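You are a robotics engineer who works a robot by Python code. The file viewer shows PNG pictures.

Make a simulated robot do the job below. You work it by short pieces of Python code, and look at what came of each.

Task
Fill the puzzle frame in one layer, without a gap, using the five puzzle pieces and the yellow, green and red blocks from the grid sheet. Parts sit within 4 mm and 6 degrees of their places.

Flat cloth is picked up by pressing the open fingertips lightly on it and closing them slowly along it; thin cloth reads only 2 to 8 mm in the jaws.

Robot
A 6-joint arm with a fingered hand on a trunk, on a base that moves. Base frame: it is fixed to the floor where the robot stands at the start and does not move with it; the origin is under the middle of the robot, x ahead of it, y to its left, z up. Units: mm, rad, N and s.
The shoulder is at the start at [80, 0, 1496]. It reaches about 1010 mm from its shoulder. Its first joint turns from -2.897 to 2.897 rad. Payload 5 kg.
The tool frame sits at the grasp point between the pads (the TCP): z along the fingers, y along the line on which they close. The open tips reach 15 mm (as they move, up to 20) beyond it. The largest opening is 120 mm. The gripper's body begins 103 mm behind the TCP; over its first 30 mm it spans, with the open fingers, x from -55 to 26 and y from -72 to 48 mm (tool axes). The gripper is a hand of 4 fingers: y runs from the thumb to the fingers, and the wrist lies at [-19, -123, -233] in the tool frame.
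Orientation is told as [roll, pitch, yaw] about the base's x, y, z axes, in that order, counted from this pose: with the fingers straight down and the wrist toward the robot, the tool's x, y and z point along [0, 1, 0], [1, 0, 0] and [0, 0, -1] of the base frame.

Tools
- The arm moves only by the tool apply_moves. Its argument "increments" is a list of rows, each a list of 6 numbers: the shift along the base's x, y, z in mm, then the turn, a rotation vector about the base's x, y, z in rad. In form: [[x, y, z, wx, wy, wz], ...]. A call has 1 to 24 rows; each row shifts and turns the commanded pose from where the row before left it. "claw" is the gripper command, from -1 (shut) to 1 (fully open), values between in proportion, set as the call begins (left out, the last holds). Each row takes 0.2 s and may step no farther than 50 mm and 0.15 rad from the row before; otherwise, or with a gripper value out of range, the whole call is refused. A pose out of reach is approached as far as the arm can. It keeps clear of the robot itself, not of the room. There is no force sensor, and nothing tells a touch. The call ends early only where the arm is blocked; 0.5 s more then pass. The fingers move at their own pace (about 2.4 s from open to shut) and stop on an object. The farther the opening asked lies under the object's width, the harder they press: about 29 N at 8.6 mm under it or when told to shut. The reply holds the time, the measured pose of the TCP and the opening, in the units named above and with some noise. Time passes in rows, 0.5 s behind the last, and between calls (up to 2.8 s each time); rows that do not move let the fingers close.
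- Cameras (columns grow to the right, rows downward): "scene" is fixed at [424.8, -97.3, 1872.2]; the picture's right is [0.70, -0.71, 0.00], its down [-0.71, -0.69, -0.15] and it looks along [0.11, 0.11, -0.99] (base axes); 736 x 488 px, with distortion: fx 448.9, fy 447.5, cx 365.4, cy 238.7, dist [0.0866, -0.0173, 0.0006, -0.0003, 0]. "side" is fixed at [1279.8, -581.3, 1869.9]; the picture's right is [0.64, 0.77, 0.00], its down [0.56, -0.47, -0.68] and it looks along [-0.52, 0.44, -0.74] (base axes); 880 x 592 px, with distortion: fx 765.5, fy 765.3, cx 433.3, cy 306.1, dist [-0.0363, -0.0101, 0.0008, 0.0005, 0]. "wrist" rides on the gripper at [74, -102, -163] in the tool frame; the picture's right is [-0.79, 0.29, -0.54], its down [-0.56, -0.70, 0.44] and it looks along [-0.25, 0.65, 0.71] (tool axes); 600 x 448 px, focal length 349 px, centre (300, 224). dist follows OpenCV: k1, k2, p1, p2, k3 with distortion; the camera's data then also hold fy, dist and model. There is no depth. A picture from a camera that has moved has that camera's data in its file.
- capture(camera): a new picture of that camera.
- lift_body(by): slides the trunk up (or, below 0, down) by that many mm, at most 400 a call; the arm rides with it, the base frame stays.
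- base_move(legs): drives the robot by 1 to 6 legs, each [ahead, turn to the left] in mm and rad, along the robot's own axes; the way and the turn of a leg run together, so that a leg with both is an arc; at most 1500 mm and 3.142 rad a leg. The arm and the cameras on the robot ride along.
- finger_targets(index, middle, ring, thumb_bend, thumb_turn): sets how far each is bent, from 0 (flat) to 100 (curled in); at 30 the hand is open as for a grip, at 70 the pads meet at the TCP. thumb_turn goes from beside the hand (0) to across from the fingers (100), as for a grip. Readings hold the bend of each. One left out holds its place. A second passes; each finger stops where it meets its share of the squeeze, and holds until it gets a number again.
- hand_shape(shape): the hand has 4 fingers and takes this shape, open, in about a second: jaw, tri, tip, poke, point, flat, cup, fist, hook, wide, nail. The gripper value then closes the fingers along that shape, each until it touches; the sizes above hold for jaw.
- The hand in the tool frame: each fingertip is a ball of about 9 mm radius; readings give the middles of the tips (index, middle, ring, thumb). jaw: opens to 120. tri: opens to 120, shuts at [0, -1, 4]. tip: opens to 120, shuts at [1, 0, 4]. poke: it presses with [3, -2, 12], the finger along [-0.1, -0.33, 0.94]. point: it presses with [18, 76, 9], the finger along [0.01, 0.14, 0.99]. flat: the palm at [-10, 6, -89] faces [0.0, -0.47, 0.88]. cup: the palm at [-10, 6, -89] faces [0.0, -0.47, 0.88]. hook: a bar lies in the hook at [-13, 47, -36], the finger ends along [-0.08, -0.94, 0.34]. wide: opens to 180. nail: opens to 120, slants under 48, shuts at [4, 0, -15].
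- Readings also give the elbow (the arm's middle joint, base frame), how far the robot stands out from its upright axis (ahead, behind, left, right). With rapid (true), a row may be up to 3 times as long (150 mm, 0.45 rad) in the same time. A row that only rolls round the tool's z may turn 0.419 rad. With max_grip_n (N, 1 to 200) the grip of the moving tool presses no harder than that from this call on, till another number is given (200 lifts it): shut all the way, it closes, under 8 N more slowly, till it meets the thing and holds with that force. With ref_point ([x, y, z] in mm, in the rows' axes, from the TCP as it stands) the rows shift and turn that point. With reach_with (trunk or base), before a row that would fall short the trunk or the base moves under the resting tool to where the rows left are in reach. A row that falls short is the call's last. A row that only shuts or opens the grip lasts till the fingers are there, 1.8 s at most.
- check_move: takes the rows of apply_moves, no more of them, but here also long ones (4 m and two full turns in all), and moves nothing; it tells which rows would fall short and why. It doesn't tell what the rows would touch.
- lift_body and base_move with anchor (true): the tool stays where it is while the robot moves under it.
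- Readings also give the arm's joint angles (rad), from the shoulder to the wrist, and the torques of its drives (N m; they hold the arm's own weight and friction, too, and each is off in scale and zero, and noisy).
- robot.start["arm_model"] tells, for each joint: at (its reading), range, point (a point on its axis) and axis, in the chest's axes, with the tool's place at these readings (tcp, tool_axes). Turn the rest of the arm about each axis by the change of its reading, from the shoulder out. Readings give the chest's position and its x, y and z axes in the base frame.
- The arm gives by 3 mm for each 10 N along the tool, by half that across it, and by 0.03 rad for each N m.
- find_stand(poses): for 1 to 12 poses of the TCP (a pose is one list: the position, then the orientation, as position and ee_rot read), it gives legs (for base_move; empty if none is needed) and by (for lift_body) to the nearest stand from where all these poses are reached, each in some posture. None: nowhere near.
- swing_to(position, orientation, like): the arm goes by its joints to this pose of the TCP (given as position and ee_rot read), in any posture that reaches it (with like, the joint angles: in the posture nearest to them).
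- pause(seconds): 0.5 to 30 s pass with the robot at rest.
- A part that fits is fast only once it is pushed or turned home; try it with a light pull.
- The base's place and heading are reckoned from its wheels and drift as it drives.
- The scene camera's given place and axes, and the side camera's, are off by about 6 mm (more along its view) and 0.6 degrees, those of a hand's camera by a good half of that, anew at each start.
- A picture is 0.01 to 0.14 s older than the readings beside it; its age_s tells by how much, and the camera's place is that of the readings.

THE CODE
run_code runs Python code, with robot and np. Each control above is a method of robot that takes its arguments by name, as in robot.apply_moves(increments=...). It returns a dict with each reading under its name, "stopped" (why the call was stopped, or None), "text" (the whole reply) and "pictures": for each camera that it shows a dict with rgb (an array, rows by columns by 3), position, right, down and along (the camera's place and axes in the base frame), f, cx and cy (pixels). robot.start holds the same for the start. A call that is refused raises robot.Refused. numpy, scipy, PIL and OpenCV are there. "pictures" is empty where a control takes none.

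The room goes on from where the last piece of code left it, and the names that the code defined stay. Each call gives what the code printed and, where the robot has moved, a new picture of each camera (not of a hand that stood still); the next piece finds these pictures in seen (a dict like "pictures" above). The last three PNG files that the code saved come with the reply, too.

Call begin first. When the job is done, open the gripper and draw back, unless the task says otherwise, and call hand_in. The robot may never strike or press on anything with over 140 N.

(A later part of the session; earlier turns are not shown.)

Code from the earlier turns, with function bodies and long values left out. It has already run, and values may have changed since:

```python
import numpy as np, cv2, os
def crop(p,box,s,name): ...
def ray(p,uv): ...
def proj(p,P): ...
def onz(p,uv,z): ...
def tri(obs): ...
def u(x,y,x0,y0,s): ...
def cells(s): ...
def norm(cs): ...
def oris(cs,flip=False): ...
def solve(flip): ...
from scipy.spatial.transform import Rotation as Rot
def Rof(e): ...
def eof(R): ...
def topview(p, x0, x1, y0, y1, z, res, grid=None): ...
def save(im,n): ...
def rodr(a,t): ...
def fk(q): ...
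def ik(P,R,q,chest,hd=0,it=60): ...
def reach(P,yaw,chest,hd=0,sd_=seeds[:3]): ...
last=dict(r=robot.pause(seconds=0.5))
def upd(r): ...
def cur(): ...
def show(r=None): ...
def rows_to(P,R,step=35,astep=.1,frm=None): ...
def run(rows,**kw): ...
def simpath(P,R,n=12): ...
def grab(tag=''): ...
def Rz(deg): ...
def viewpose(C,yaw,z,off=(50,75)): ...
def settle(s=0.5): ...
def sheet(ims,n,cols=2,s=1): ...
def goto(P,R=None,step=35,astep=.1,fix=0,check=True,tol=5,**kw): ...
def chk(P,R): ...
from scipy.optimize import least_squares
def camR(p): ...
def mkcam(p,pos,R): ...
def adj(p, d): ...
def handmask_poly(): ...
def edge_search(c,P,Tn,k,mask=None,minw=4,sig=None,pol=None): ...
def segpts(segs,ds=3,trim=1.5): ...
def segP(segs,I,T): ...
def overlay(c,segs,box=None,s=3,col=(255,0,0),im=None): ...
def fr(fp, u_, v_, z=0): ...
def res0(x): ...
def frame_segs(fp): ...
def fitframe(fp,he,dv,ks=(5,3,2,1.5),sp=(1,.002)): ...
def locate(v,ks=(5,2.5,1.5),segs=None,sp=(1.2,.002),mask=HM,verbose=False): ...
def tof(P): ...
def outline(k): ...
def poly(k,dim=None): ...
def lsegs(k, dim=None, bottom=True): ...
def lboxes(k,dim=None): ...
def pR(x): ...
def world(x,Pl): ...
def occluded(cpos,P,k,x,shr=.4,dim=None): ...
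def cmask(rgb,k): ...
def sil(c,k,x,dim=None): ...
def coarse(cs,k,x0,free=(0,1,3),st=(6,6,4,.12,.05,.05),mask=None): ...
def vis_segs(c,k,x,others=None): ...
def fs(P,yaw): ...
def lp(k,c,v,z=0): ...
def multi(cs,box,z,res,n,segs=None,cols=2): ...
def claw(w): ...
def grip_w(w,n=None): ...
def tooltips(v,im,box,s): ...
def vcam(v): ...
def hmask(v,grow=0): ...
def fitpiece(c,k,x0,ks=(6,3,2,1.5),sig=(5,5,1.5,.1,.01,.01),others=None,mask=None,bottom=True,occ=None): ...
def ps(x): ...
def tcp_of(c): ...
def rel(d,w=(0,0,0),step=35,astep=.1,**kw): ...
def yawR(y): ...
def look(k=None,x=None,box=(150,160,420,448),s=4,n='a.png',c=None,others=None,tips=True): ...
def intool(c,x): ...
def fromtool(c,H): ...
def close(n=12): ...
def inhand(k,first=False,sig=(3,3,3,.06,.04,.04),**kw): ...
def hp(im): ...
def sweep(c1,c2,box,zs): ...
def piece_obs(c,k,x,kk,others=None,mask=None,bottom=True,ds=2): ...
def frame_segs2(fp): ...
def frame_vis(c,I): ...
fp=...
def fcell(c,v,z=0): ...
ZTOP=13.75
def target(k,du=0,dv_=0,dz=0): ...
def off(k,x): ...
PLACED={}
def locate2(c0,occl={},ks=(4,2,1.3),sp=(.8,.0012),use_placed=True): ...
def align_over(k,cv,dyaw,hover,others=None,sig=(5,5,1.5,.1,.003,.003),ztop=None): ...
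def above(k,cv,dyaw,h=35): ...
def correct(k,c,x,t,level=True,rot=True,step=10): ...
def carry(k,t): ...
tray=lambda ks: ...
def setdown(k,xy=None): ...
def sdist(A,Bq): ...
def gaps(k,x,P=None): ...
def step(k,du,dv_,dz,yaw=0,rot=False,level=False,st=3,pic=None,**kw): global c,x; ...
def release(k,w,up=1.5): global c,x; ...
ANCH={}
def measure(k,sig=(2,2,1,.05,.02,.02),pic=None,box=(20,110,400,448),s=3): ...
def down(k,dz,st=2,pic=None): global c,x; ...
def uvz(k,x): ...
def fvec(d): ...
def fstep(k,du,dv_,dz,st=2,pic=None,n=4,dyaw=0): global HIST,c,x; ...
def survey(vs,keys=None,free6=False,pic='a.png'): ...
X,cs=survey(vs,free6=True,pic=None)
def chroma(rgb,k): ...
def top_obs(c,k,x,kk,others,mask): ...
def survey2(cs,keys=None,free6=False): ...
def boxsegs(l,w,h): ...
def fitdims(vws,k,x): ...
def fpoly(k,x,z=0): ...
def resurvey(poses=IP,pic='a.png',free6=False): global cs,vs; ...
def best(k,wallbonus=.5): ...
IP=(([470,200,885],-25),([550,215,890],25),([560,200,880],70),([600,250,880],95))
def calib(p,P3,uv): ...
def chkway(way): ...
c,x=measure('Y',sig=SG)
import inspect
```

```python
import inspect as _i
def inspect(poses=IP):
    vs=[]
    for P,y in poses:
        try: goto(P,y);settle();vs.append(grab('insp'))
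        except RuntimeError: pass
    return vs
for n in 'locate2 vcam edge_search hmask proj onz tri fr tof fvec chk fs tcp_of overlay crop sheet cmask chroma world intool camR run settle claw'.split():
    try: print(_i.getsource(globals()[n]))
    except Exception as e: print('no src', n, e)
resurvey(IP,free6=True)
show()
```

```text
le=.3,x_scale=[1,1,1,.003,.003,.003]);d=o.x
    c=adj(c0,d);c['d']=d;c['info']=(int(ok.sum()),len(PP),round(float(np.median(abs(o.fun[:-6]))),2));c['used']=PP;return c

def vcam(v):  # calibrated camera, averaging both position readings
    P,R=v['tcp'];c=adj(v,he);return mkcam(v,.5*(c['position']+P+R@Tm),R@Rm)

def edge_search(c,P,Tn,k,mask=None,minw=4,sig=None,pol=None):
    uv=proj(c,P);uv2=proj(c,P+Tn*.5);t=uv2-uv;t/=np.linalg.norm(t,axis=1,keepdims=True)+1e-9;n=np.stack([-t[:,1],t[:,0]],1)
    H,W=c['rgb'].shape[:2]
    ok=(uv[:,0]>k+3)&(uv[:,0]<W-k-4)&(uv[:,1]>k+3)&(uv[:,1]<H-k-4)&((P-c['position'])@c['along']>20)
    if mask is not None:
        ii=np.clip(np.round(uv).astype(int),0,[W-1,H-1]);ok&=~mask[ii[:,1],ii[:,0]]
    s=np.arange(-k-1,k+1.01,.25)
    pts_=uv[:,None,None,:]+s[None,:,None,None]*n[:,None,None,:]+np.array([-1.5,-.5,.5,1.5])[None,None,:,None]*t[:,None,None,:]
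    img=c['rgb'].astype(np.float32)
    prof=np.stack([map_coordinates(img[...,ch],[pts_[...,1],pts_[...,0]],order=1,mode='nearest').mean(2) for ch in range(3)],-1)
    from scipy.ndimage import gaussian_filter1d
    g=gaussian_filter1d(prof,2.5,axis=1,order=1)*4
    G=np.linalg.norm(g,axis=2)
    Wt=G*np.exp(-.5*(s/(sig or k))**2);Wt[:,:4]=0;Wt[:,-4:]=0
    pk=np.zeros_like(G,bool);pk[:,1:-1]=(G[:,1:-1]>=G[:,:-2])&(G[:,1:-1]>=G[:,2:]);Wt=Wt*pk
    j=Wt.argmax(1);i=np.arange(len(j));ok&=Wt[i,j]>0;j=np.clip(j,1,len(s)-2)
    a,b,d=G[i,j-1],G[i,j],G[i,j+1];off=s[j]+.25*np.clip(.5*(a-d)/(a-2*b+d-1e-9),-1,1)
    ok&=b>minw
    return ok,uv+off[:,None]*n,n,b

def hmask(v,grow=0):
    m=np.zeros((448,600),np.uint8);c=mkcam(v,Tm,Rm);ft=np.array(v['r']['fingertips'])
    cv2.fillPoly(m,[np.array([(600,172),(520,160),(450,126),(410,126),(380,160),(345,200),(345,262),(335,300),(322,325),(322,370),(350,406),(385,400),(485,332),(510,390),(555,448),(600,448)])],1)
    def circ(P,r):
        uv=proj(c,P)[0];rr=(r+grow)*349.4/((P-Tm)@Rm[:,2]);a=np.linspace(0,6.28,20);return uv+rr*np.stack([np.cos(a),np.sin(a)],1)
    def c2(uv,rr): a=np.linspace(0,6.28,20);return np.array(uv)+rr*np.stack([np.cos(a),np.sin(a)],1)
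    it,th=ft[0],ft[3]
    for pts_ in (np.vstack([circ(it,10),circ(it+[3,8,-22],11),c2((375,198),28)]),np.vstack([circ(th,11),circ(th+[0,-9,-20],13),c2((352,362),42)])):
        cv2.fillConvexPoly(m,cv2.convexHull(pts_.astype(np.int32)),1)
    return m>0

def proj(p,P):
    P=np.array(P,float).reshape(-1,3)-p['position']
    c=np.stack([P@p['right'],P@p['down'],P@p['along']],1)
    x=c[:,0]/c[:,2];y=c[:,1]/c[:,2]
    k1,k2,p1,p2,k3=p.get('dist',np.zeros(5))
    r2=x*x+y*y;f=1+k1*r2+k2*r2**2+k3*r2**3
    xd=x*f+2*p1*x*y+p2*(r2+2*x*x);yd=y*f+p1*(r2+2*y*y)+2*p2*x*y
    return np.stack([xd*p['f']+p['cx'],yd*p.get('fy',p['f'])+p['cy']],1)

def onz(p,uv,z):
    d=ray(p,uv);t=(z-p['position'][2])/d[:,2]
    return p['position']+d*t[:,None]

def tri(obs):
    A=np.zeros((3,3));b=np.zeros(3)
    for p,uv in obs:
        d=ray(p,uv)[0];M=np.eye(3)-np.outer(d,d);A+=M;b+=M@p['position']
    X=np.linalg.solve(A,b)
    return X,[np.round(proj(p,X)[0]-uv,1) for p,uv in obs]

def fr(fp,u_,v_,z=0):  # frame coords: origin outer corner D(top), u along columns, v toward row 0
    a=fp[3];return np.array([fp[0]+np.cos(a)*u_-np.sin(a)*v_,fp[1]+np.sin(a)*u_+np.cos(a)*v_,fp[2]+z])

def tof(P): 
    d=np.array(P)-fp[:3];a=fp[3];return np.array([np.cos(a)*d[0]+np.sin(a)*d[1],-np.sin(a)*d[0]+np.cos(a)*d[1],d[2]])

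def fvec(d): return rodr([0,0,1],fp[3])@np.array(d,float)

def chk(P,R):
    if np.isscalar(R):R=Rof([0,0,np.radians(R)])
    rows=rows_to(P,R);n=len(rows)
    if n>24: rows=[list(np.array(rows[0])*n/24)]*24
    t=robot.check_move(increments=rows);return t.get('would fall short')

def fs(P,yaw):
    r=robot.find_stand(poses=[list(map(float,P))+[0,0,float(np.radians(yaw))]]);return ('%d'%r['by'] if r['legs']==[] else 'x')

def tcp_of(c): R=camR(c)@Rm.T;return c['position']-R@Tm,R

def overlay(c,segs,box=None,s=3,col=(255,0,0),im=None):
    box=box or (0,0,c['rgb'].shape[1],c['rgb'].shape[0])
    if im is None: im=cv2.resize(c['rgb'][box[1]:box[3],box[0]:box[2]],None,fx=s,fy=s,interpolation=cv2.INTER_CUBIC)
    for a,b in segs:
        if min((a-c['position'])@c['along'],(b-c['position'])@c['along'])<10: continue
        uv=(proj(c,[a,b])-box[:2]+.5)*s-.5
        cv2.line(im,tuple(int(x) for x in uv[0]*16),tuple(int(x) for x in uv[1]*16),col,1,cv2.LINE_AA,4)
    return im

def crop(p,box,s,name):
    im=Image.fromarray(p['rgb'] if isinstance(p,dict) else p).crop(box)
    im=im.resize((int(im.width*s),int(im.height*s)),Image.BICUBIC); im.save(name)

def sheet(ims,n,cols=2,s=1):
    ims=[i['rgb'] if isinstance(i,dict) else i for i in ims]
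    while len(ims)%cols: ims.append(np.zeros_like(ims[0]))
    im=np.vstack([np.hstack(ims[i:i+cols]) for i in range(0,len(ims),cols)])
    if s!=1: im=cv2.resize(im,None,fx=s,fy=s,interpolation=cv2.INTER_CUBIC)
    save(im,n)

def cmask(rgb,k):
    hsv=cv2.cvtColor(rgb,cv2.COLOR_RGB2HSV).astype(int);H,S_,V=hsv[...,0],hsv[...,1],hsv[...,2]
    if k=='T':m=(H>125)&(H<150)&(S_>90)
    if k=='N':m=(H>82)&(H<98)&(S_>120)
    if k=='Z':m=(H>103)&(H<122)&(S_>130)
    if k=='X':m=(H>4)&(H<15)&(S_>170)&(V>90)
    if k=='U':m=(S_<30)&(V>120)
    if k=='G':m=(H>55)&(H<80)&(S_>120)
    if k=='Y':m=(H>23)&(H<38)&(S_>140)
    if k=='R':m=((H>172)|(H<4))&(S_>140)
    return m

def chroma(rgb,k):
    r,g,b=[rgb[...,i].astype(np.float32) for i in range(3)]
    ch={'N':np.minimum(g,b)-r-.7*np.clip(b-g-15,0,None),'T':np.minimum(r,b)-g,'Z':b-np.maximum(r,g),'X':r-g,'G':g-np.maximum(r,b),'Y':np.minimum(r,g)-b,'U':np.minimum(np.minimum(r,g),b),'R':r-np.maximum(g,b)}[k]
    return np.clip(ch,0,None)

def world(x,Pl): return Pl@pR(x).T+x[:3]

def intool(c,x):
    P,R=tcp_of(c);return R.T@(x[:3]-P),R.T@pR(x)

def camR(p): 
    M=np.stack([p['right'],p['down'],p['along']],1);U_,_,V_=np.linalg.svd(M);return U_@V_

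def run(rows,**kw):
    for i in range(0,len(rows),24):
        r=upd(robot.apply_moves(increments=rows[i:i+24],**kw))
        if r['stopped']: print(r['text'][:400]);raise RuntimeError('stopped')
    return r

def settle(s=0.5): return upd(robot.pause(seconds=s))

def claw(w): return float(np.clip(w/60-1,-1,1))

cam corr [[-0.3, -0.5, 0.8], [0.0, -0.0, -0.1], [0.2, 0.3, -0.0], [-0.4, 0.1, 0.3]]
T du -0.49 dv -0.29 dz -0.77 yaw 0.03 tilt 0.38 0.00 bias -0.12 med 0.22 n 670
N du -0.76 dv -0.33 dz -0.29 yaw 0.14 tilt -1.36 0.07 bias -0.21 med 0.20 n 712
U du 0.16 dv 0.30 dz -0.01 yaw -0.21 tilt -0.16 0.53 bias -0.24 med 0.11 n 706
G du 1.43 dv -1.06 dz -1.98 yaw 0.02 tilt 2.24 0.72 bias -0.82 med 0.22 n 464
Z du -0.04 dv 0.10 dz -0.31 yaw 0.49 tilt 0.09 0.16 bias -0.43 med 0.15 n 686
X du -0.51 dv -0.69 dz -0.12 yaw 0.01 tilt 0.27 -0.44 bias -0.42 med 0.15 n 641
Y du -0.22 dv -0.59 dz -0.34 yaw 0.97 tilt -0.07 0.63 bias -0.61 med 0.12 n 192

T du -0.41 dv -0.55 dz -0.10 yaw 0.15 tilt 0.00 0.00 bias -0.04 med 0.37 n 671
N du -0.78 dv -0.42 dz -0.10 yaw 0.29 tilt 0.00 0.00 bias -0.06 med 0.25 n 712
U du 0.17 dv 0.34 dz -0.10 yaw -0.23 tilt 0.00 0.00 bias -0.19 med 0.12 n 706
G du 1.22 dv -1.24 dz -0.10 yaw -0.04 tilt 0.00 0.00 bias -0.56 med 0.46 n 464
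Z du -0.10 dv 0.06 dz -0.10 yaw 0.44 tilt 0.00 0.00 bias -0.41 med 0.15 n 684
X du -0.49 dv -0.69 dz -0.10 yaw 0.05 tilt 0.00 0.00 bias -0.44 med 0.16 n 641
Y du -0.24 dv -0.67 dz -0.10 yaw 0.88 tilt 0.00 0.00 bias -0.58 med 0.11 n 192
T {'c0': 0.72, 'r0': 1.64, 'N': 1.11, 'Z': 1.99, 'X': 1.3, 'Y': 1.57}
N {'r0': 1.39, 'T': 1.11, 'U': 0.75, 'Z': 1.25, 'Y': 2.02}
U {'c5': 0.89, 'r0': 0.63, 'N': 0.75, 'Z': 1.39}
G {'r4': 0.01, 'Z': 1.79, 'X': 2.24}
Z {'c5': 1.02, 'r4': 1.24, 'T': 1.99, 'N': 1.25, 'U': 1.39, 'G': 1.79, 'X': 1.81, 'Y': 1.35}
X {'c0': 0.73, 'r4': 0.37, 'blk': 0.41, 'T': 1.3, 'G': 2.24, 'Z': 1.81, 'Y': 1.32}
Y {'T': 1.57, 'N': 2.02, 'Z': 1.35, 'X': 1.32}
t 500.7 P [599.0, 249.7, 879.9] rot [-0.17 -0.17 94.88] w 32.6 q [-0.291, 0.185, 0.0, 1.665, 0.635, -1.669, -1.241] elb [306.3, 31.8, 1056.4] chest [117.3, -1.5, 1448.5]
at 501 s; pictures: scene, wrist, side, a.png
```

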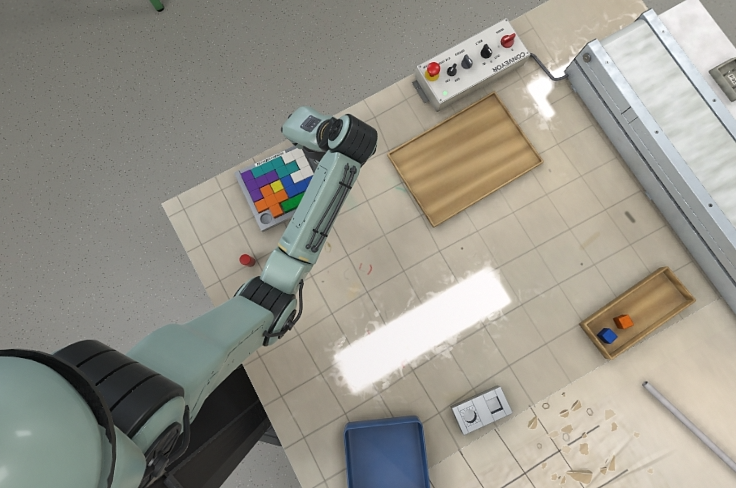

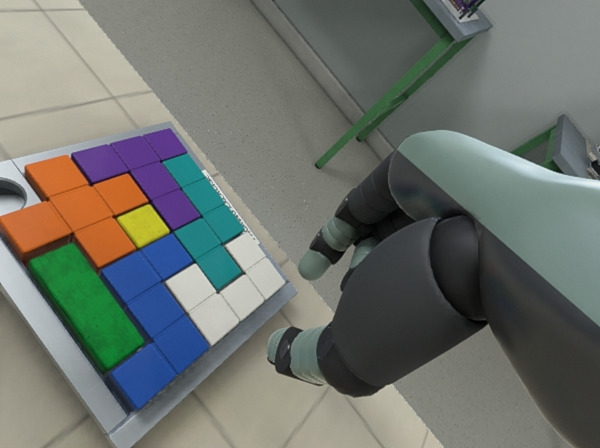

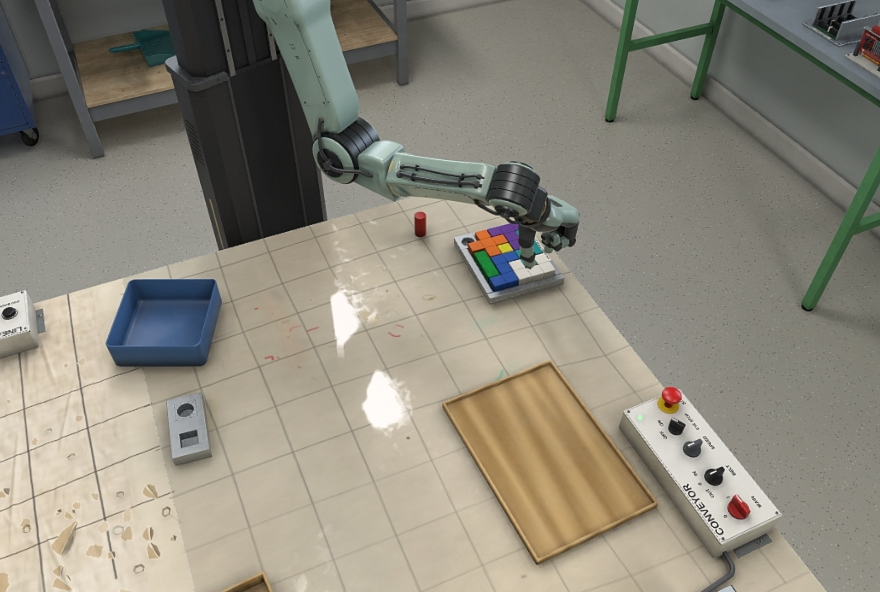

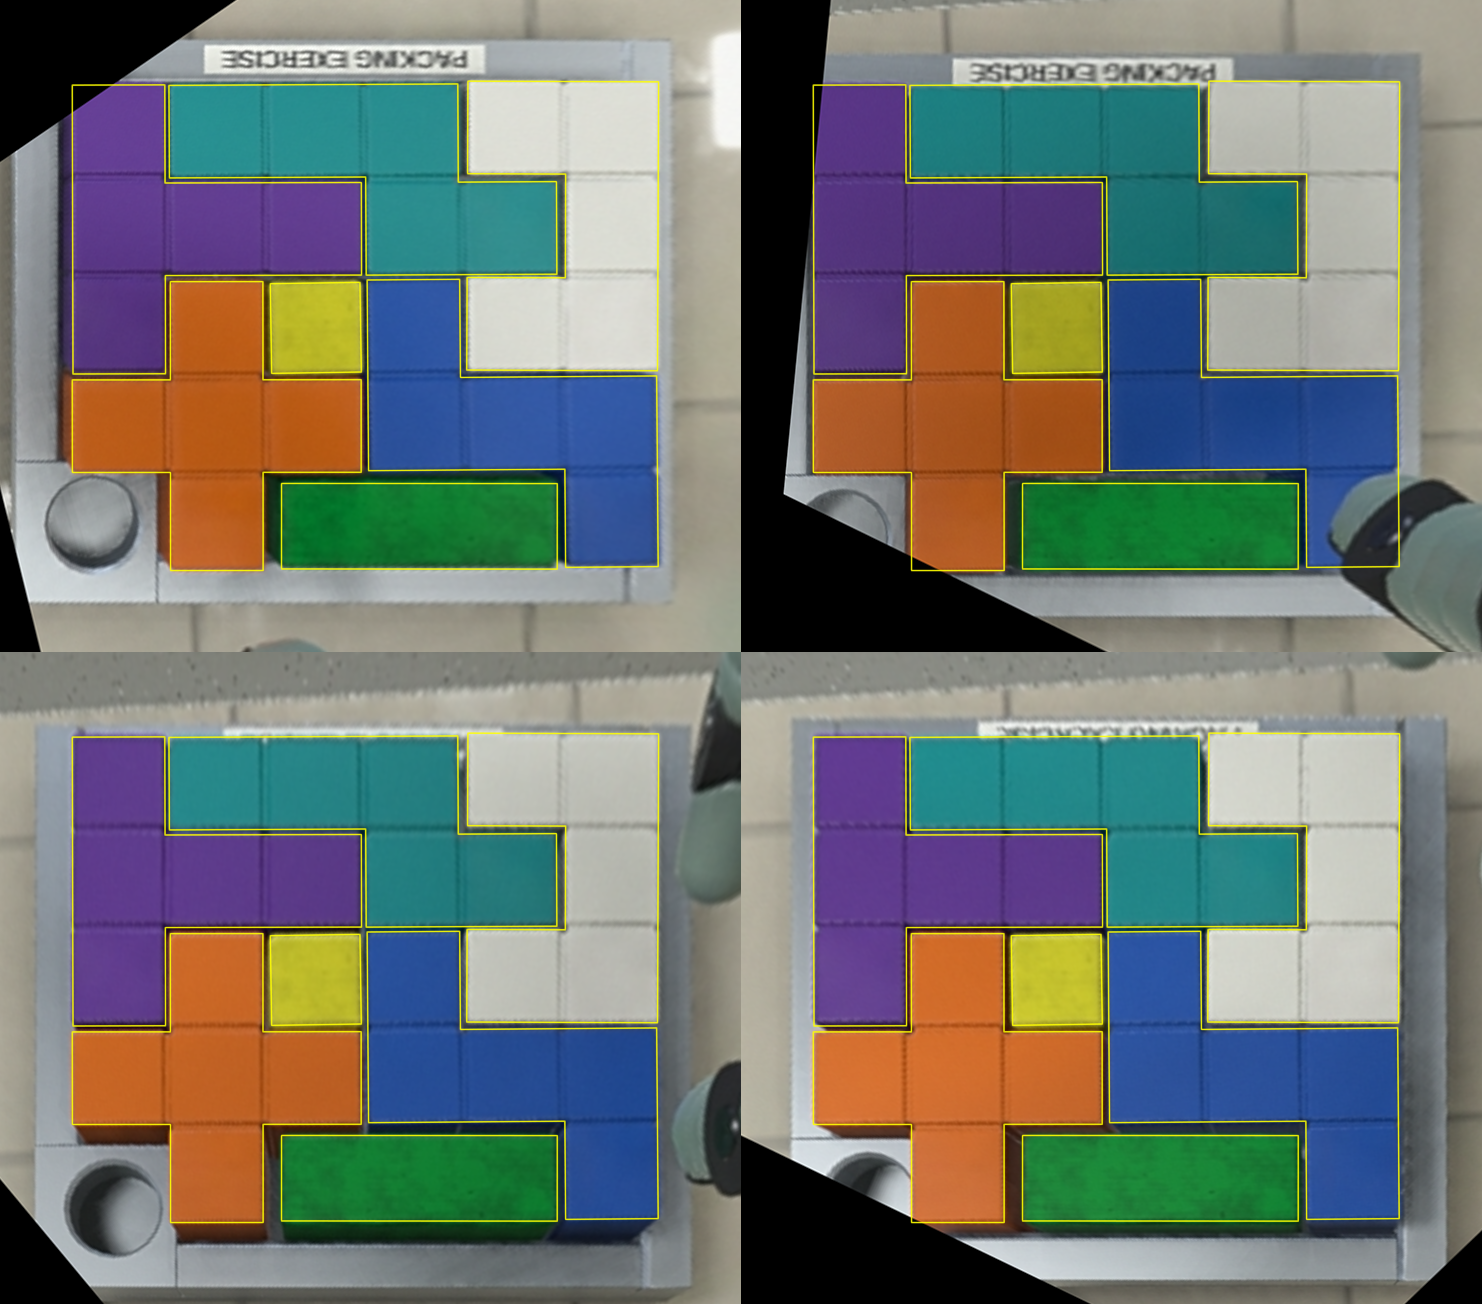

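```python
def rect(c_,u0,u1,v0,v1,z,res=.08):
    U_,V_=np.meshgrid(np.arange(u0,u1,res),np.arange(v1,v0,-res));uv=proj(c_,fr(fp,U_.ravel(),V_.ravel(),np.full(U_.size,float(z))).T).reshape(U_.shape+(2,)).astype(np.float32)
    return cv2.remap(c_['rgb'],uv[...,0],uv[...,1],cv2.INTER_CUBIC)
ims=[]
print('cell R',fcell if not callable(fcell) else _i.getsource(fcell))
print(fp, ZTOP)
for c_ in cs:
    im=rect(c_,-4,52,-4,52,0)
    for g in range(0,51,10):
        cv2.line(im,(int((g+4)/.08),0),(int((g+4)/.08),12),(255,0,0),1);cv2.line(im,(0,int((52-g)/.08)),(12,int((52-g)/.08)),(255,0,0),1)
    ims.append(im)
sheet([ims[0],ims[2]],'a.png')
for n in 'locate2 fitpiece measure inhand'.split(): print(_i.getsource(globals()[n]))
```

```text
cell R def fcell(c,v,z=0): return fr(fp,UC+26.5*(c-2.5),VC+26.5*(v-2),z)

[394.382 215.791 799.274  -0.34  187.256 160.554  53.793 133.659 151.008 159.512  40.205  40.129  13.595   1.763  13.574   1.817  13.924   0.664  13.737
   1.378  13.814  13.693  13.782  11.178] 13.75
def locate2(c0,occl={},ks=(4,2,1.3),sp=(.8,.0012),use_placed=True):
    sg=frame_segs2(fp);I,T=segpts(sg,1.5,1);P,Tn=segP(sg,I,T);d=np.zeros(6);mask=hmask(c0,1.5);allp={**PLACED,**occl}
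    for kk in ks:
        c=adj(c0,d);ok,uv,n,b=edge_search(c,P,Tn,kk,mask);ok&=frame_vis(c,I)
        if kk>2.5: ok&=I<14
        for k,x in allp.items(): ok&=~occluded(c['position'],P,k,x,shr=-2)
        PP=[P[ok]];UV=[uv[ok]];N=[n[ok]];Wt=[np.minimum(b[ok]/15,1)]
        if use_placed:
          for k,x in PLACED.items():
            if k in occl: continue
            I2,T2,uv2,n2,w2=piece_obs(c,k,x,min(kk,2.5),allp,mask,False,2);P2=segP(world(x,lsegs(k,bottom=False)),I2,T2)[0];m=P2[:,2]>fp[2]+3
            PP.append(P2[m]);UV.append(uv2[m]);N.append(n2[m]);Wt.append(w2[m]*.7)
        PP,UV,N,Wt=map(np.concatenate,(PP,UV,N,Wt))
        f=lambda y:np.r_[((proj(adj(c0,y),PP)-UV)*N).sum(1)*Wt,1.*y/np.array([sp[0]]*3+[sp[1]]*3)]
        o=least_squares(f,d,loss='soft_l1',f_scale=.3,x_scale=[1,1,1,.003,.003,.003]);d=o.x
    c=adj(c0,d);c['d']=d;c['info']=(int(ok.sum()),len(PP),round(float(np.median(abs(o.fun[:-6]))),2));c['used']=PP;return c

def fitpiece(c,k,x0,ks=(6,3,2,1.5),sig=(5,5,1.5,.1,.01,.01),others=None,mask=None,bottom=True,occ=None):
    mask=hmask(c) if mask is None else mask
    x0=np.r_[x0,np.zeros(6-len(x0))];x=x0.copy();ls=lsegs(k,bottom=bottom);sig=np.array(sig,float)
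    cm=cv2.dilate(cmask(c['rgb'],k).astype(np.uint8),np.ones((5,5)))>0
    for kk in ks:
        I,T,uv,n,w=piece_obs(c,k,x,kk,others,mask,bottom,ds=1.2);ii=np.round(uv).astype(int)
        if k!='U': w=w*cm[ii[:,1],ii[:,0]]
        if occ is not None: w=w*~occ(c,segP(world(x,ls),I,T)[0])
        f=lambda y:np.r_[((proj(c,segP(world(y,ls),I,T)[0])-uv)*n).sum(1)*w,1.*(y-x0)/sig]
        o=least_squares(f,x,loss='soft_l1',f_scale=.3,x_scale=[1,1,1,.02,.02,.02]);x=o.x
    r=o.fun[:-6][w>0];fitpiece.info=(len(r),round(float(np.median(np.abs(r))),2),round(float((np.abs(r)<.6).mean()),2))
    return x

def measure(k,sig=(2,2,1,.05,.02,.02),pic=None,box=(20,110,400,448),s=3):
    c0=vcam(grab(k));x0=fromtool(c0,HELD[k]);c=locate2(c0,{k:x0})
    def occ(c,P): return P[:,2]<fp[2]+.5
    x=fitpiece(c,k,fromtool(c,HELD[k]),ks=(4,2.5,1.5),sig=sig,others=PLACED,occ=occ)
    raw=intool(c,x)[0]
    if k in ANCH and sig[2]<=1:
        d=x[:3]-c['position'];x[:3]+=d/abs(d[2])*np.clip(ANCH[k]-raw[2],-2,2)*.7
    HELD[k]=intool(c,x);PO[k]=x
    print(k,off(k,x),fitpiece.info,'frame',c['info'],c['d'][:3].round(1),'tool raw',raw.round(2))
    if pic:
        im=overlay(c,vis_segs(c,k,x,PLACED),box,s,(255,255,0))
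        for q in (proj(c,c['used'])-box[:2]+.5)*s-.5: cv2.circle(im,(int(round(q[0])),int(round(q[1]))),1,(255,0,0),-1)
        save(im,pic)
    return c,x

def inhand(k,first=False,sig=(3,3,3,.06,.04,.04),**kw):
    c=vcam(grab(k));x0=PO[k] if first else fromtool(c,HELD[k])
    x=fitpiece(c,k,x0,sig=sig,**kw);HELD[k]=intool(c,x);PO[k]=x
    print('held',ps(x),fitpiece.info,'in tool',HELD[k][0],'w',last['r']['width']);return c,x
at 501 s; pictures: a.png
```

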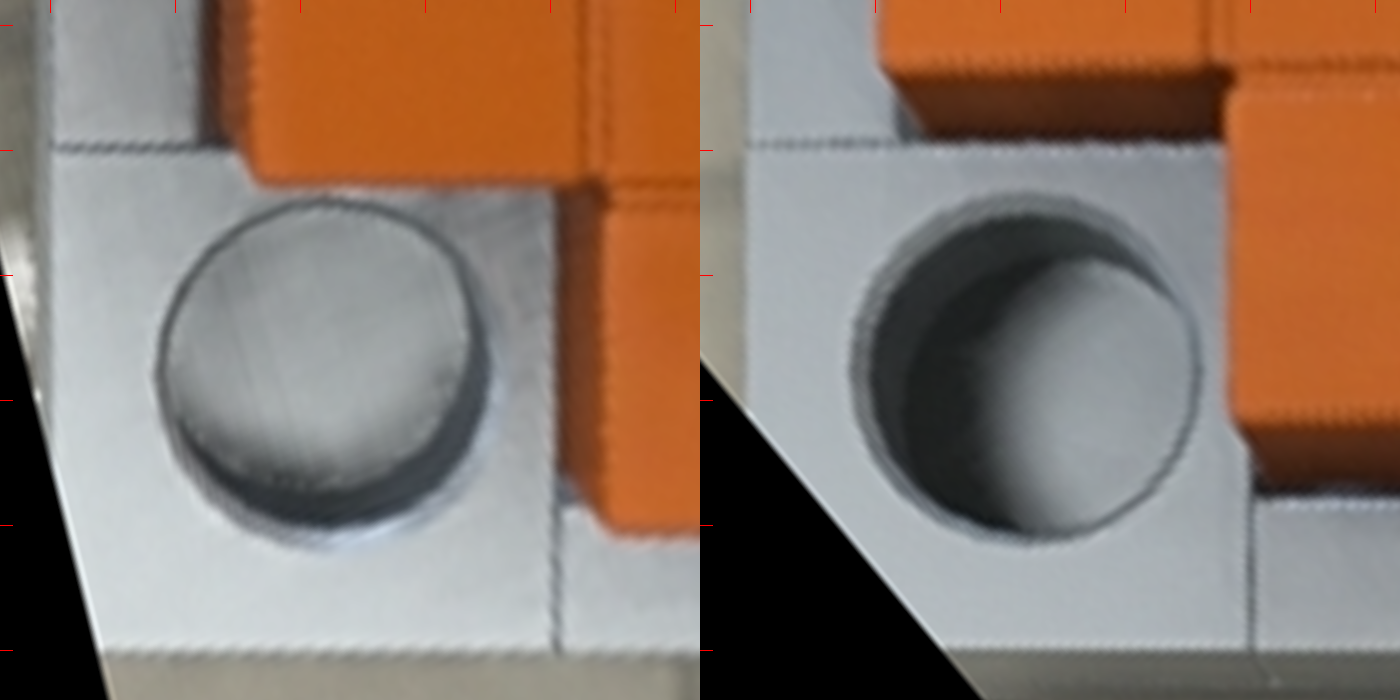

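```python
def circ_pts(C,r,a,n=None):
    P=np.array(C)+r*np.c_[np.cos(a),np.sin(a),0*a];T=np.c_[-np.sin(a),np.cos(a),0*a];return P,T
def fitsock(cl,s0=(22.25,22.3,14.05)):
    s=np.array(s0,float);a=np.linspace(0,2*np.pi,90,endpoint=False)
    for kk in (1.2,1.,1.):
        ob=[]
        for c_ in cl:
            P,T=circ_pts(fr(fp,s[0],s[1],0),s[2],a);ok,uv,n,b=edge_search(c_,P,T,kk,hmask(c_,1.5),minw=3)
            for k,x_ in PLACED.items(): ok&=~occluded(c_['position'],P,k,x_,shr=-1.5)
            ob.append((c_,a[ok],uv[ok],n[ok]))
        f=lambda y:np.concatenate([((proj(c_,circ_pts(fr(fp,y[0],y[1],0),y[2],aa)[0])-uv)*n).sum(1) for c_,aa,uv,n in ob])
        o=least_squares(f,s,loss='soft_l1',f_scale=.3);s=o.x
    return s.round(2),len(o.fun),np.median(abs(o.fun)).round(2)
print(fitsock([cs[0]]),fitsock([cs[2]]),fitsock([cs[0],cs[2]]))
for P,y in (([322,184,900],-19),([322,184,900],20),([350,190,900],-19),([350,190,900],20),([360,170,890],50),([380,170,890],70),([400,200,890],95),([322,184,822],-19),([322,184,822],20),([423,229,840],-19.5),([423,229,890],-19.5),([423,229,890],20),([423,229,890],60)):
    print(P,y,fs(P,y))
```

```text
(array([22.59, 22.15, 14.21]), 74, np.float64(0.06)) (array([22.09, 22.5 , 14.14]), 88, np.float64(0.11)) (array([22.26, 22.38, 14.13]), 160, np.float64(0.31))
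[322, 184, 900] -19 0
[322, 184, 900] 20 0
[350, 190, 900] -19 0
[350, 190, 900] 20 0
[360, 170, 890] 50 x
[380, 170, 890] 70 x
[400, 200, 890] 95 -100
[322, 184, 822] -19 0
[322, 184, 822] 20 0
[423, 229, 840] -19.5 0
[423, 229, 890] -19.5 0
[423, 229, 890] 20 -100
[423, 229, 890] 60 x
at 501 s; pictures: scene, wrist, side
```

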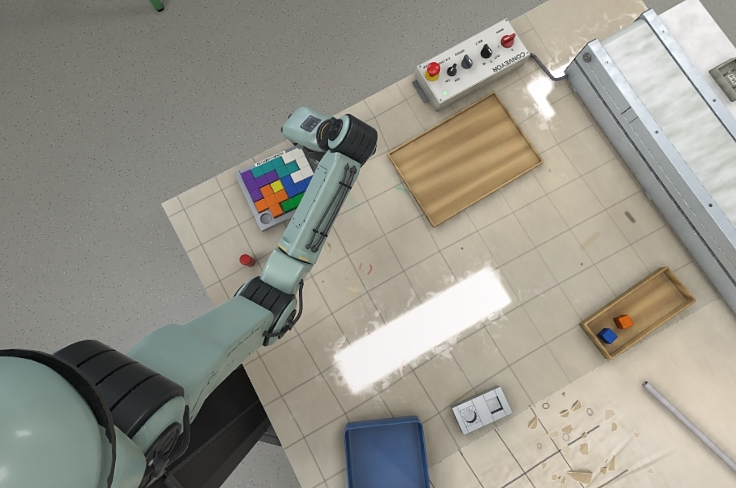

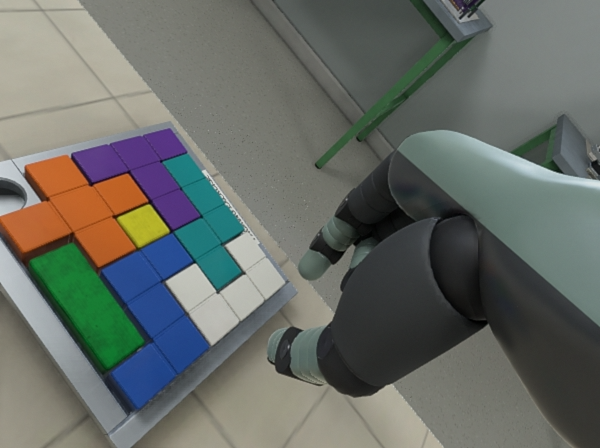

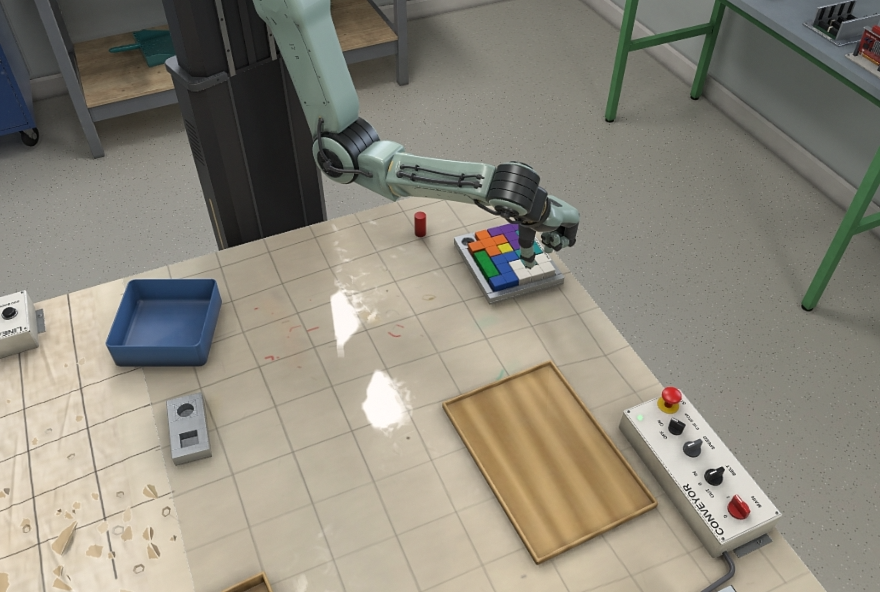

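```python
print(chkway([([550,215,890],25),([470,200,890],-25),([400,190,890],-20),([340,185,885],-20),([322,184,880],-20),([322,184,822],-20)]))
goto([550,215,890],25);goto([470,200,890],-25);settle()
for P,y in (([400,190,890],-20),([340,185,885],-20),([322,184,880],-20),([322,184,880],-40),([322,184,880],0),([322,184,880],20)):
    print(P,y,chk(P,y),simpath(np.array(P,float),Rof([0,0,np.radians(y)])))
show()
```

```text
None
[400, 190, 890] -20 None (np.True_, np.float64(0.19), 1043, np.float64(0.02), array([-1.215, -0.354,  0.   ,  2.243, -0.67 , -1.818,  1.368]))
[340, 185, 885] -20 None (np.True_, np.float64(0.06), 1044, np.float64(0.05), array([-1.475, -0.406,  0.   ,  2.263, -0.678, -1.948,  1.593]))
[322, 184, 880] -20 None (np.True_, np.float64(0.02), 1044, np.float64(0.06), array([-1.56 , -0.414,  0.   ,  2.253, -0.67 , -1.986,  1.675]))
[322, 184, 880] -40 row 4, 5 (row 4: joint 5 at its end (1 is at the shoulder); short by 21.0 mm and 0.035 rad; the last pose is in reach with the trunk moved by 100.0 mm; with reach_with the robot looks for a place from which the rows are in reach) (np.False_, np.float64(0.0), 1043, np.float64(0.06), array([-1.511, -0.301,  0.   ,  2.187, -0.641, -2.007,  1.904]))
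[322, 184, 880] 0 None (np.True_, np.float64(0.25), 1044, np.float64(0.07), array([-1.561, -0.534,  0.   ,  2.319, -0.656, -1.735,  1.431]))
[322, 184, 880] 20 None (np.True_, np.float64(0.2), 1045, np.float64(0.06), array([-1.446, -0.649,  0.   ,  2.369, -0.572, -1.416,  1.097]))
t 506.5 P [471.5, 200.3, 889.3] rot [ -0.34   0.06 -24.87] w 32.6 q [-0.991, -0.218, 0.0, 2.135, -0.653, -1.763, 1.243] elb [170.5, -41.8, 1042.7] chest [117.2, -1.5, 1448.5]
at 506 s; pictures: scene, wrist, side
```

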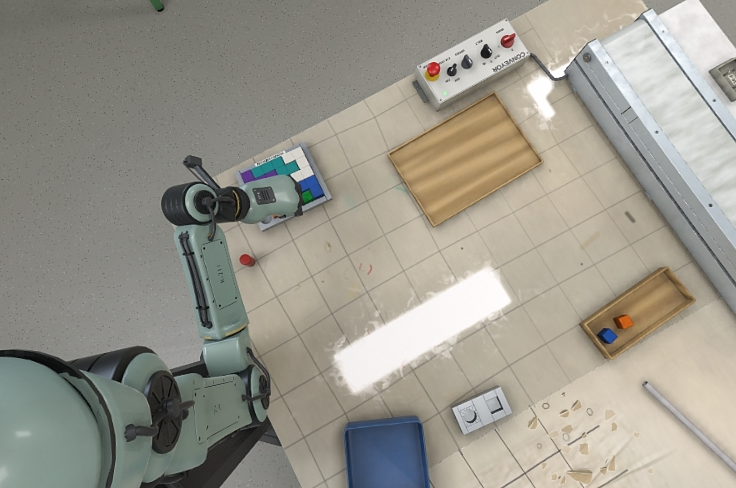

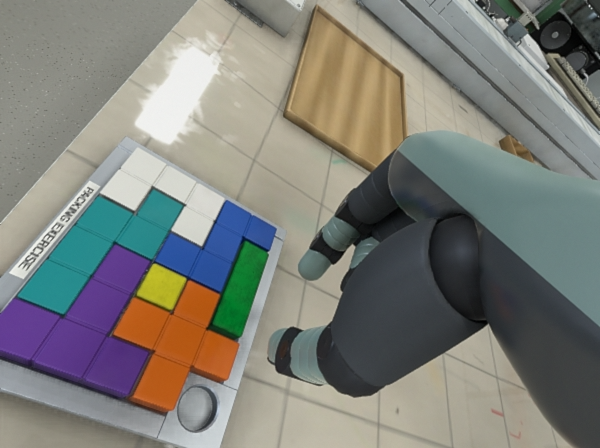

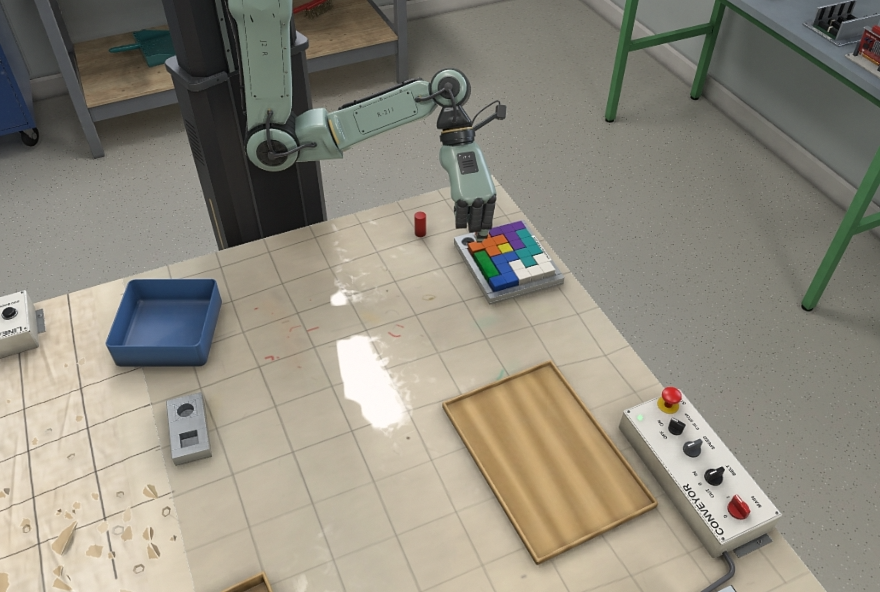

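```python
grip_w(50,12)
rv=inspect((([400,200,890],-20),([345,170,885],-20),([325,165,880],-15),([335,175,880],15)))
sheet(rv,'a.png');show()
```

```text
t 518.2 P [334.5, 174.5, 880.7] rot [-0.06 -0.17 15.01] w 44.3 q [-1.382, -0.648, 0.0, 2.368, -0.579, -1.428, 1.117] elb [156.4, -212.6, 1100.3] chest [115.5, 0.1, 1449.3]
at 518 s; pictures: scene, wrist, side, a.png
```

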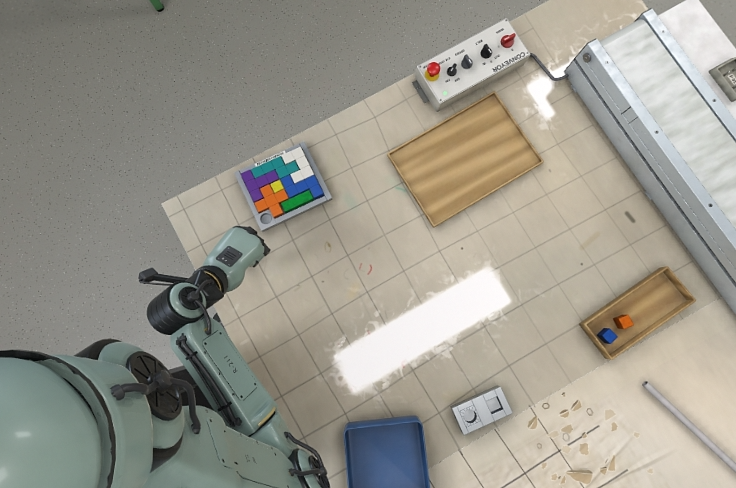

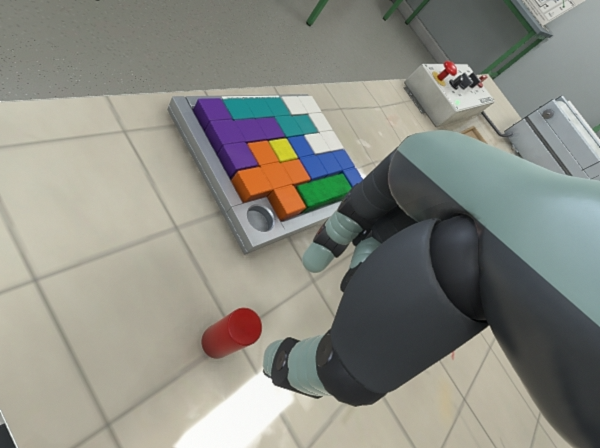

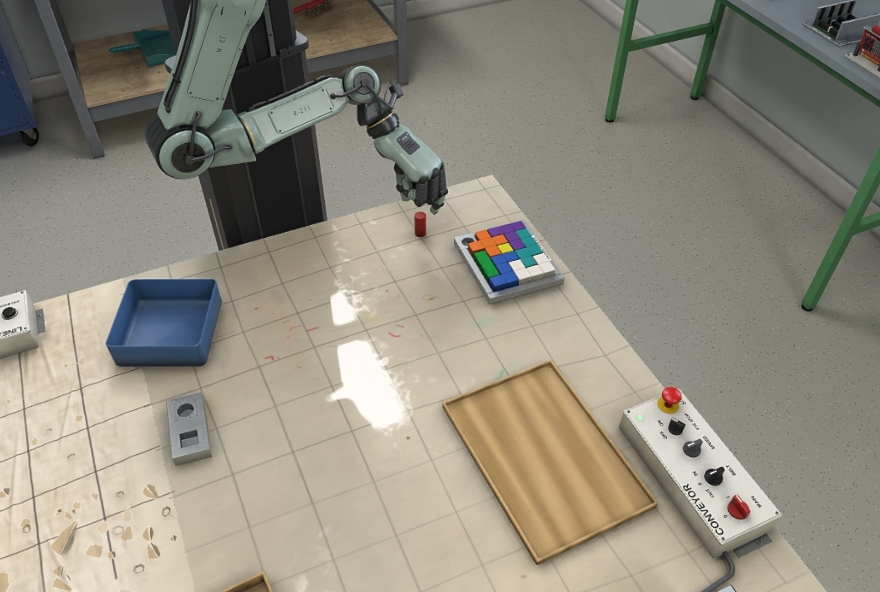

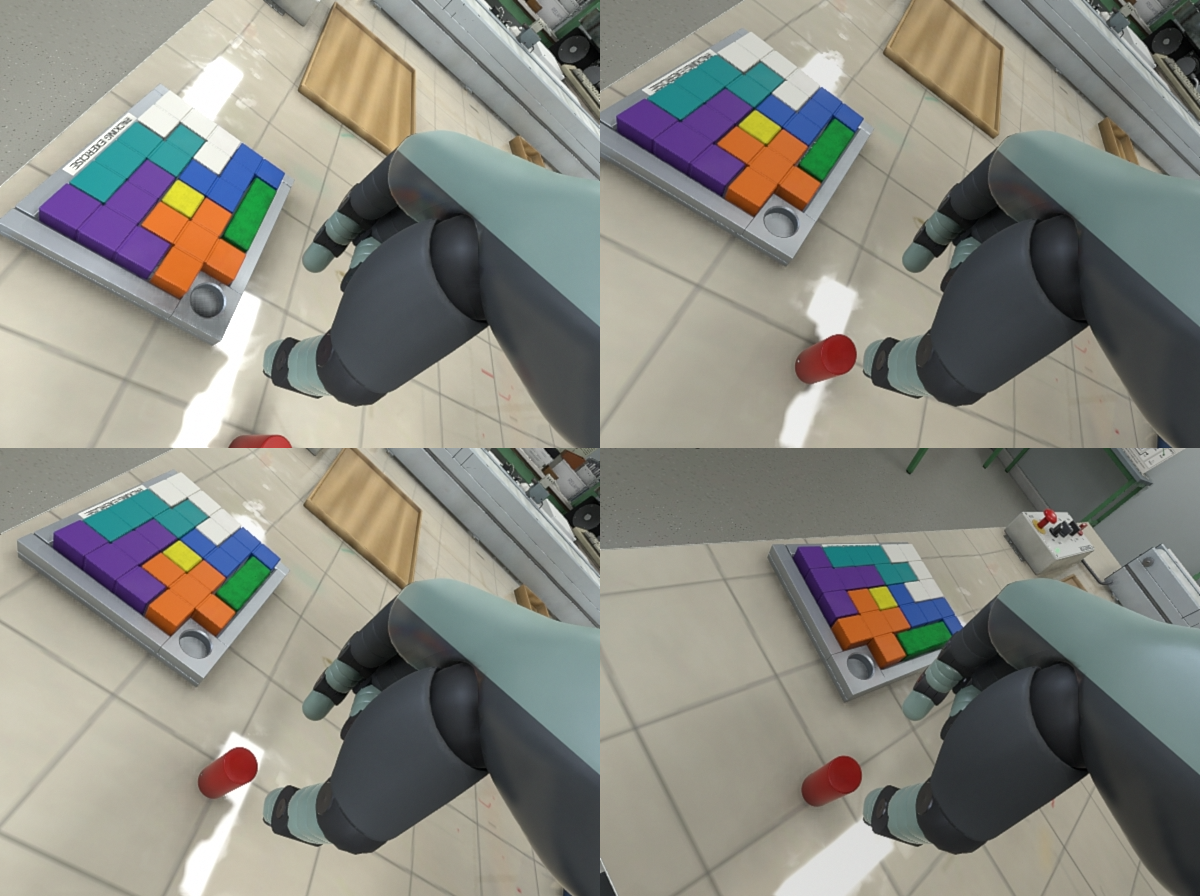

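```python
def cyl_axes(y):
    Rr=Rot.from_rotvec([y[3],y[4],0]).as_matrix();return Rr
def cyl_pts(c_,y,inner=False):
    # y: top centre xyz, tilt x, tilt y, r, h ; returns outline points & tangents (fixed count)
    Rr=cyl_axes(y);T0=y[:3];r,h=y[5],y[6]
    q=Rr.T@(c_['position']-T0);d=np.hypot(q[0],q[1]);a0=np.arctan2(q[1],q[0]);da=np.arccos(min(r/d,1))
    P=[];T=[];L=[]
    a=a0+np.linspace(da+.1,2*np.pi-da-.1,30);p,t=circ_pts([0,0,0],r,a);P.append(p);T.append(t);L+=[0]*30
    a=a0+np.linspace(-da+.1,da-.1,26);p,t=circ_pts([0,0,-h],r,a);P.append(p);T.append(t);L+=[1]*26
    for s in(-1,1):
        z=-np.linspace(2,h-2,26);aa=a0+s*da;P.append(np.c_[np.full(26,r*np.cos(aa)),np.full(26,r*np.sin(aa)),z]);T.append(np.tile([0,0,1.],(26,1)));L+=[2]*26
    if inner:
        a=a0+np.linspace(-da+.2,da-.2,20);p,t=circ_pts([0,0,0],r,a);P.append(p);T.append(t);L+=[3]*20
    return np.vstack(P)@Rr.T+T0,np.vstack(T)@Rr.T,np.array(L)
def fitcyl(cl,y0,sig,ks=(8,4,2,1.5),masks=None,occ=None):
    y0=np.array(y0,float);y=y0.copy();sig=np.array(sig,float)
    for kk in ks:
        ob=[]
        for i,c_ in enumerate(cl):
            P,T,L=cyl_pts(c_,y);ok,uv,n,b=edge_search(c_,P,T,kk,hmask(c_,.5) if masks is None else masks[i],minw=5)
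            cm=cv2.dilate(cmask(c_['rgb'],'R').astype(np.uint8),np.ones((5,5)))>0;ii=np.clip(np.round(uv).astype(int),0,[599,447]);ok&=cm[ii[:,1],ii[:,0]]
            if occ is not None: ok&=~occ(c_,P)
            ob.append((c_,ok,uv,n,np.minimum(b/15,1),L))
        f=lambda z:np.r_[np.concatenate([(((proj(c_,cyl_pts(c_,z)[0])-uv)*n).sum(1)*w)[ok] for c_,ok,uv,n,w,L in ob]),(z-y0)/sig]
        o=least_squares(f,y,loss='soft_l1',f_scale=.3,x_scale=[1,1,1,.02,.02,1,1]);y=o.x
    fitcyl.info=([[int((ok&(L==j)).sum()) for j in range(3)] for c_,ok,uv,n,w,L in ob],round(float(np.median(abs(o.fun[:-7]))),2));fitcyl.ob=ob
    return y
def cylpic(c_,y,half=55,s=6,ctr=None,sock=False):
    P,T,L=cyl_pts(c_,y,True);uv=proj(c_,P);m=(uv.mean(0) if ctr is None else np.array(ctr)).round().astype(int);m=np.clip(m,half,[600-half,448-half]);box=np.r_[m-half,m+half]
    im=cv2.resize(c_['rgb'][box[1]:box[3],box[0]:box[2]],None,fx=s,fy=s,interpolation=cv2.INTER_CUBIC)
    for q in (uv-box[:2]+.5)*s-.5: cv2.circle(im,(int(round(q[0])),int(round(q[1]))),1,(255,255,0),-1)
    if sock:
        for q in (proj(c_,circ_pts(SOCK,14.15,np.linspace(0,6.28,50))[0])-box[:2]+.5)*s-.5: cv2.circle(im,(int(round(q[0])),int(round(q[1]))),1,(0,255,255),-1)
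    return im
SOCK=fr(fp,22.3,22.35,0);print('SOCK',SOCK)
rc0=[vcam(v) for v in rv];rc=[locate2(c_) for c_ in rc0];print([((camR(c_)@c_['d'][:3]).round(1).tolist(),c_['info']) for c_ in rc])
for c_ in rc: print(fitsock([c_]))
for cl in (rc0[1:],rc[1:]):
    yR=fitcyl(cl,[322,184,830,0,0,12.5,50],[10,10,5,.002,.002,2,5]);print(yR.round(2),fitcyl.info)
sheet([cylpic(c_,yR,45,5) for c_ in rc[1:]],'a.png',3)
```

```text
SOCK [422.857 229.429 799.274]
[([0.4, -0.3, -1.2], (299, 1150, 0.11)), ([0.7, -0.4, 0.3], (277, 1110, 0.1)), ([0.5, 0.1, 0.1], (301, 1129, 0.11)), ([2.6, -0.5, -1.3], (175, 965, 0.07))]
(array([22.33, 22.87, 13.16]), 90, np.float64(0.22))
(array([22.43, 22.32, 13.94]), 84, np.float64(0.13))
(array([21.56, 22.21, 13.34]), 90, np.float64(0.19))
(array([23.08, 22.32, 14.07]), 81, np.float64(0.18))
[323.13 183.2  828.34  -0.     0.    12.23  49.97] ([[30, 10, 27], [30, 14, 26], [30, 14, 29]], 0.18)
[323.12 184.14 830.93   0.     0.    12.06  49.33] ([[30, 10, 30], [30, 14, 28], [30, 14, 29]], 0.08)
at 518 s; pictures: a.png
```

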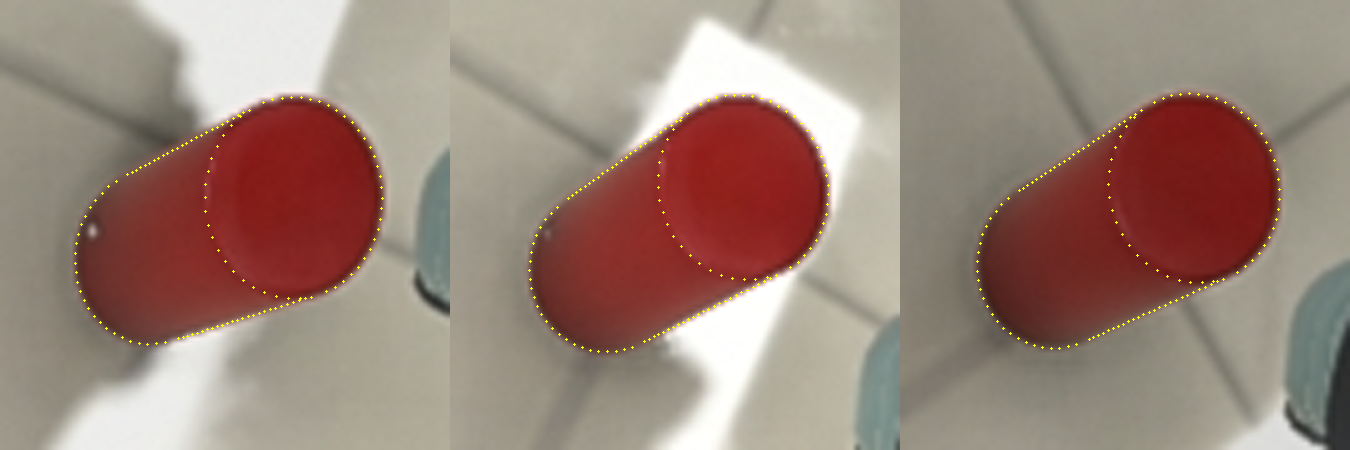

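```python
goto([322.5,183,880],-15);settle()
goto([322.5,183,856],-15);settle()
print(last['r']['fingertips'])
c0=vcam(grab('R'));yR=fitcyl([c0],[323,183.5,829.3,0,0,12.2,49.7],[5,5,1,.002,.002,.1,.2]);P_,R_=tcp_of(c0)
print(yR.round(2),fitcyl.info,'tool',(R_.T@(yR[:3]-P_)).round(2))
save(cylpic(c0,yR,70,5),'a.png');show()
```

```text
[[0.6, 33.7, 5.3], [-11.7, -4.2, -56.4], [-33.7, -7.6, -66.1], [-0.4, -34.2, 4.2]]
[323.65 183.53 829.5   -0.     0.    12.22  49.71] ([[30, 17, 20]], 0.04) tool [ 1.85 -0.84 26.54]
t 521.5 P [324.1, 180.6, 855.3] rot [  0.17  -0.11 -14.67] w 44.3 q [-1.562, -0.466, 0.0, 2.208, -0.656, -1.854, 1.667] elb [192.8, -147.2, 1067.1] chest [116.4, -0.4, 1447.5]
at 521 s; pictures: scene, wrist, side, a.png
```

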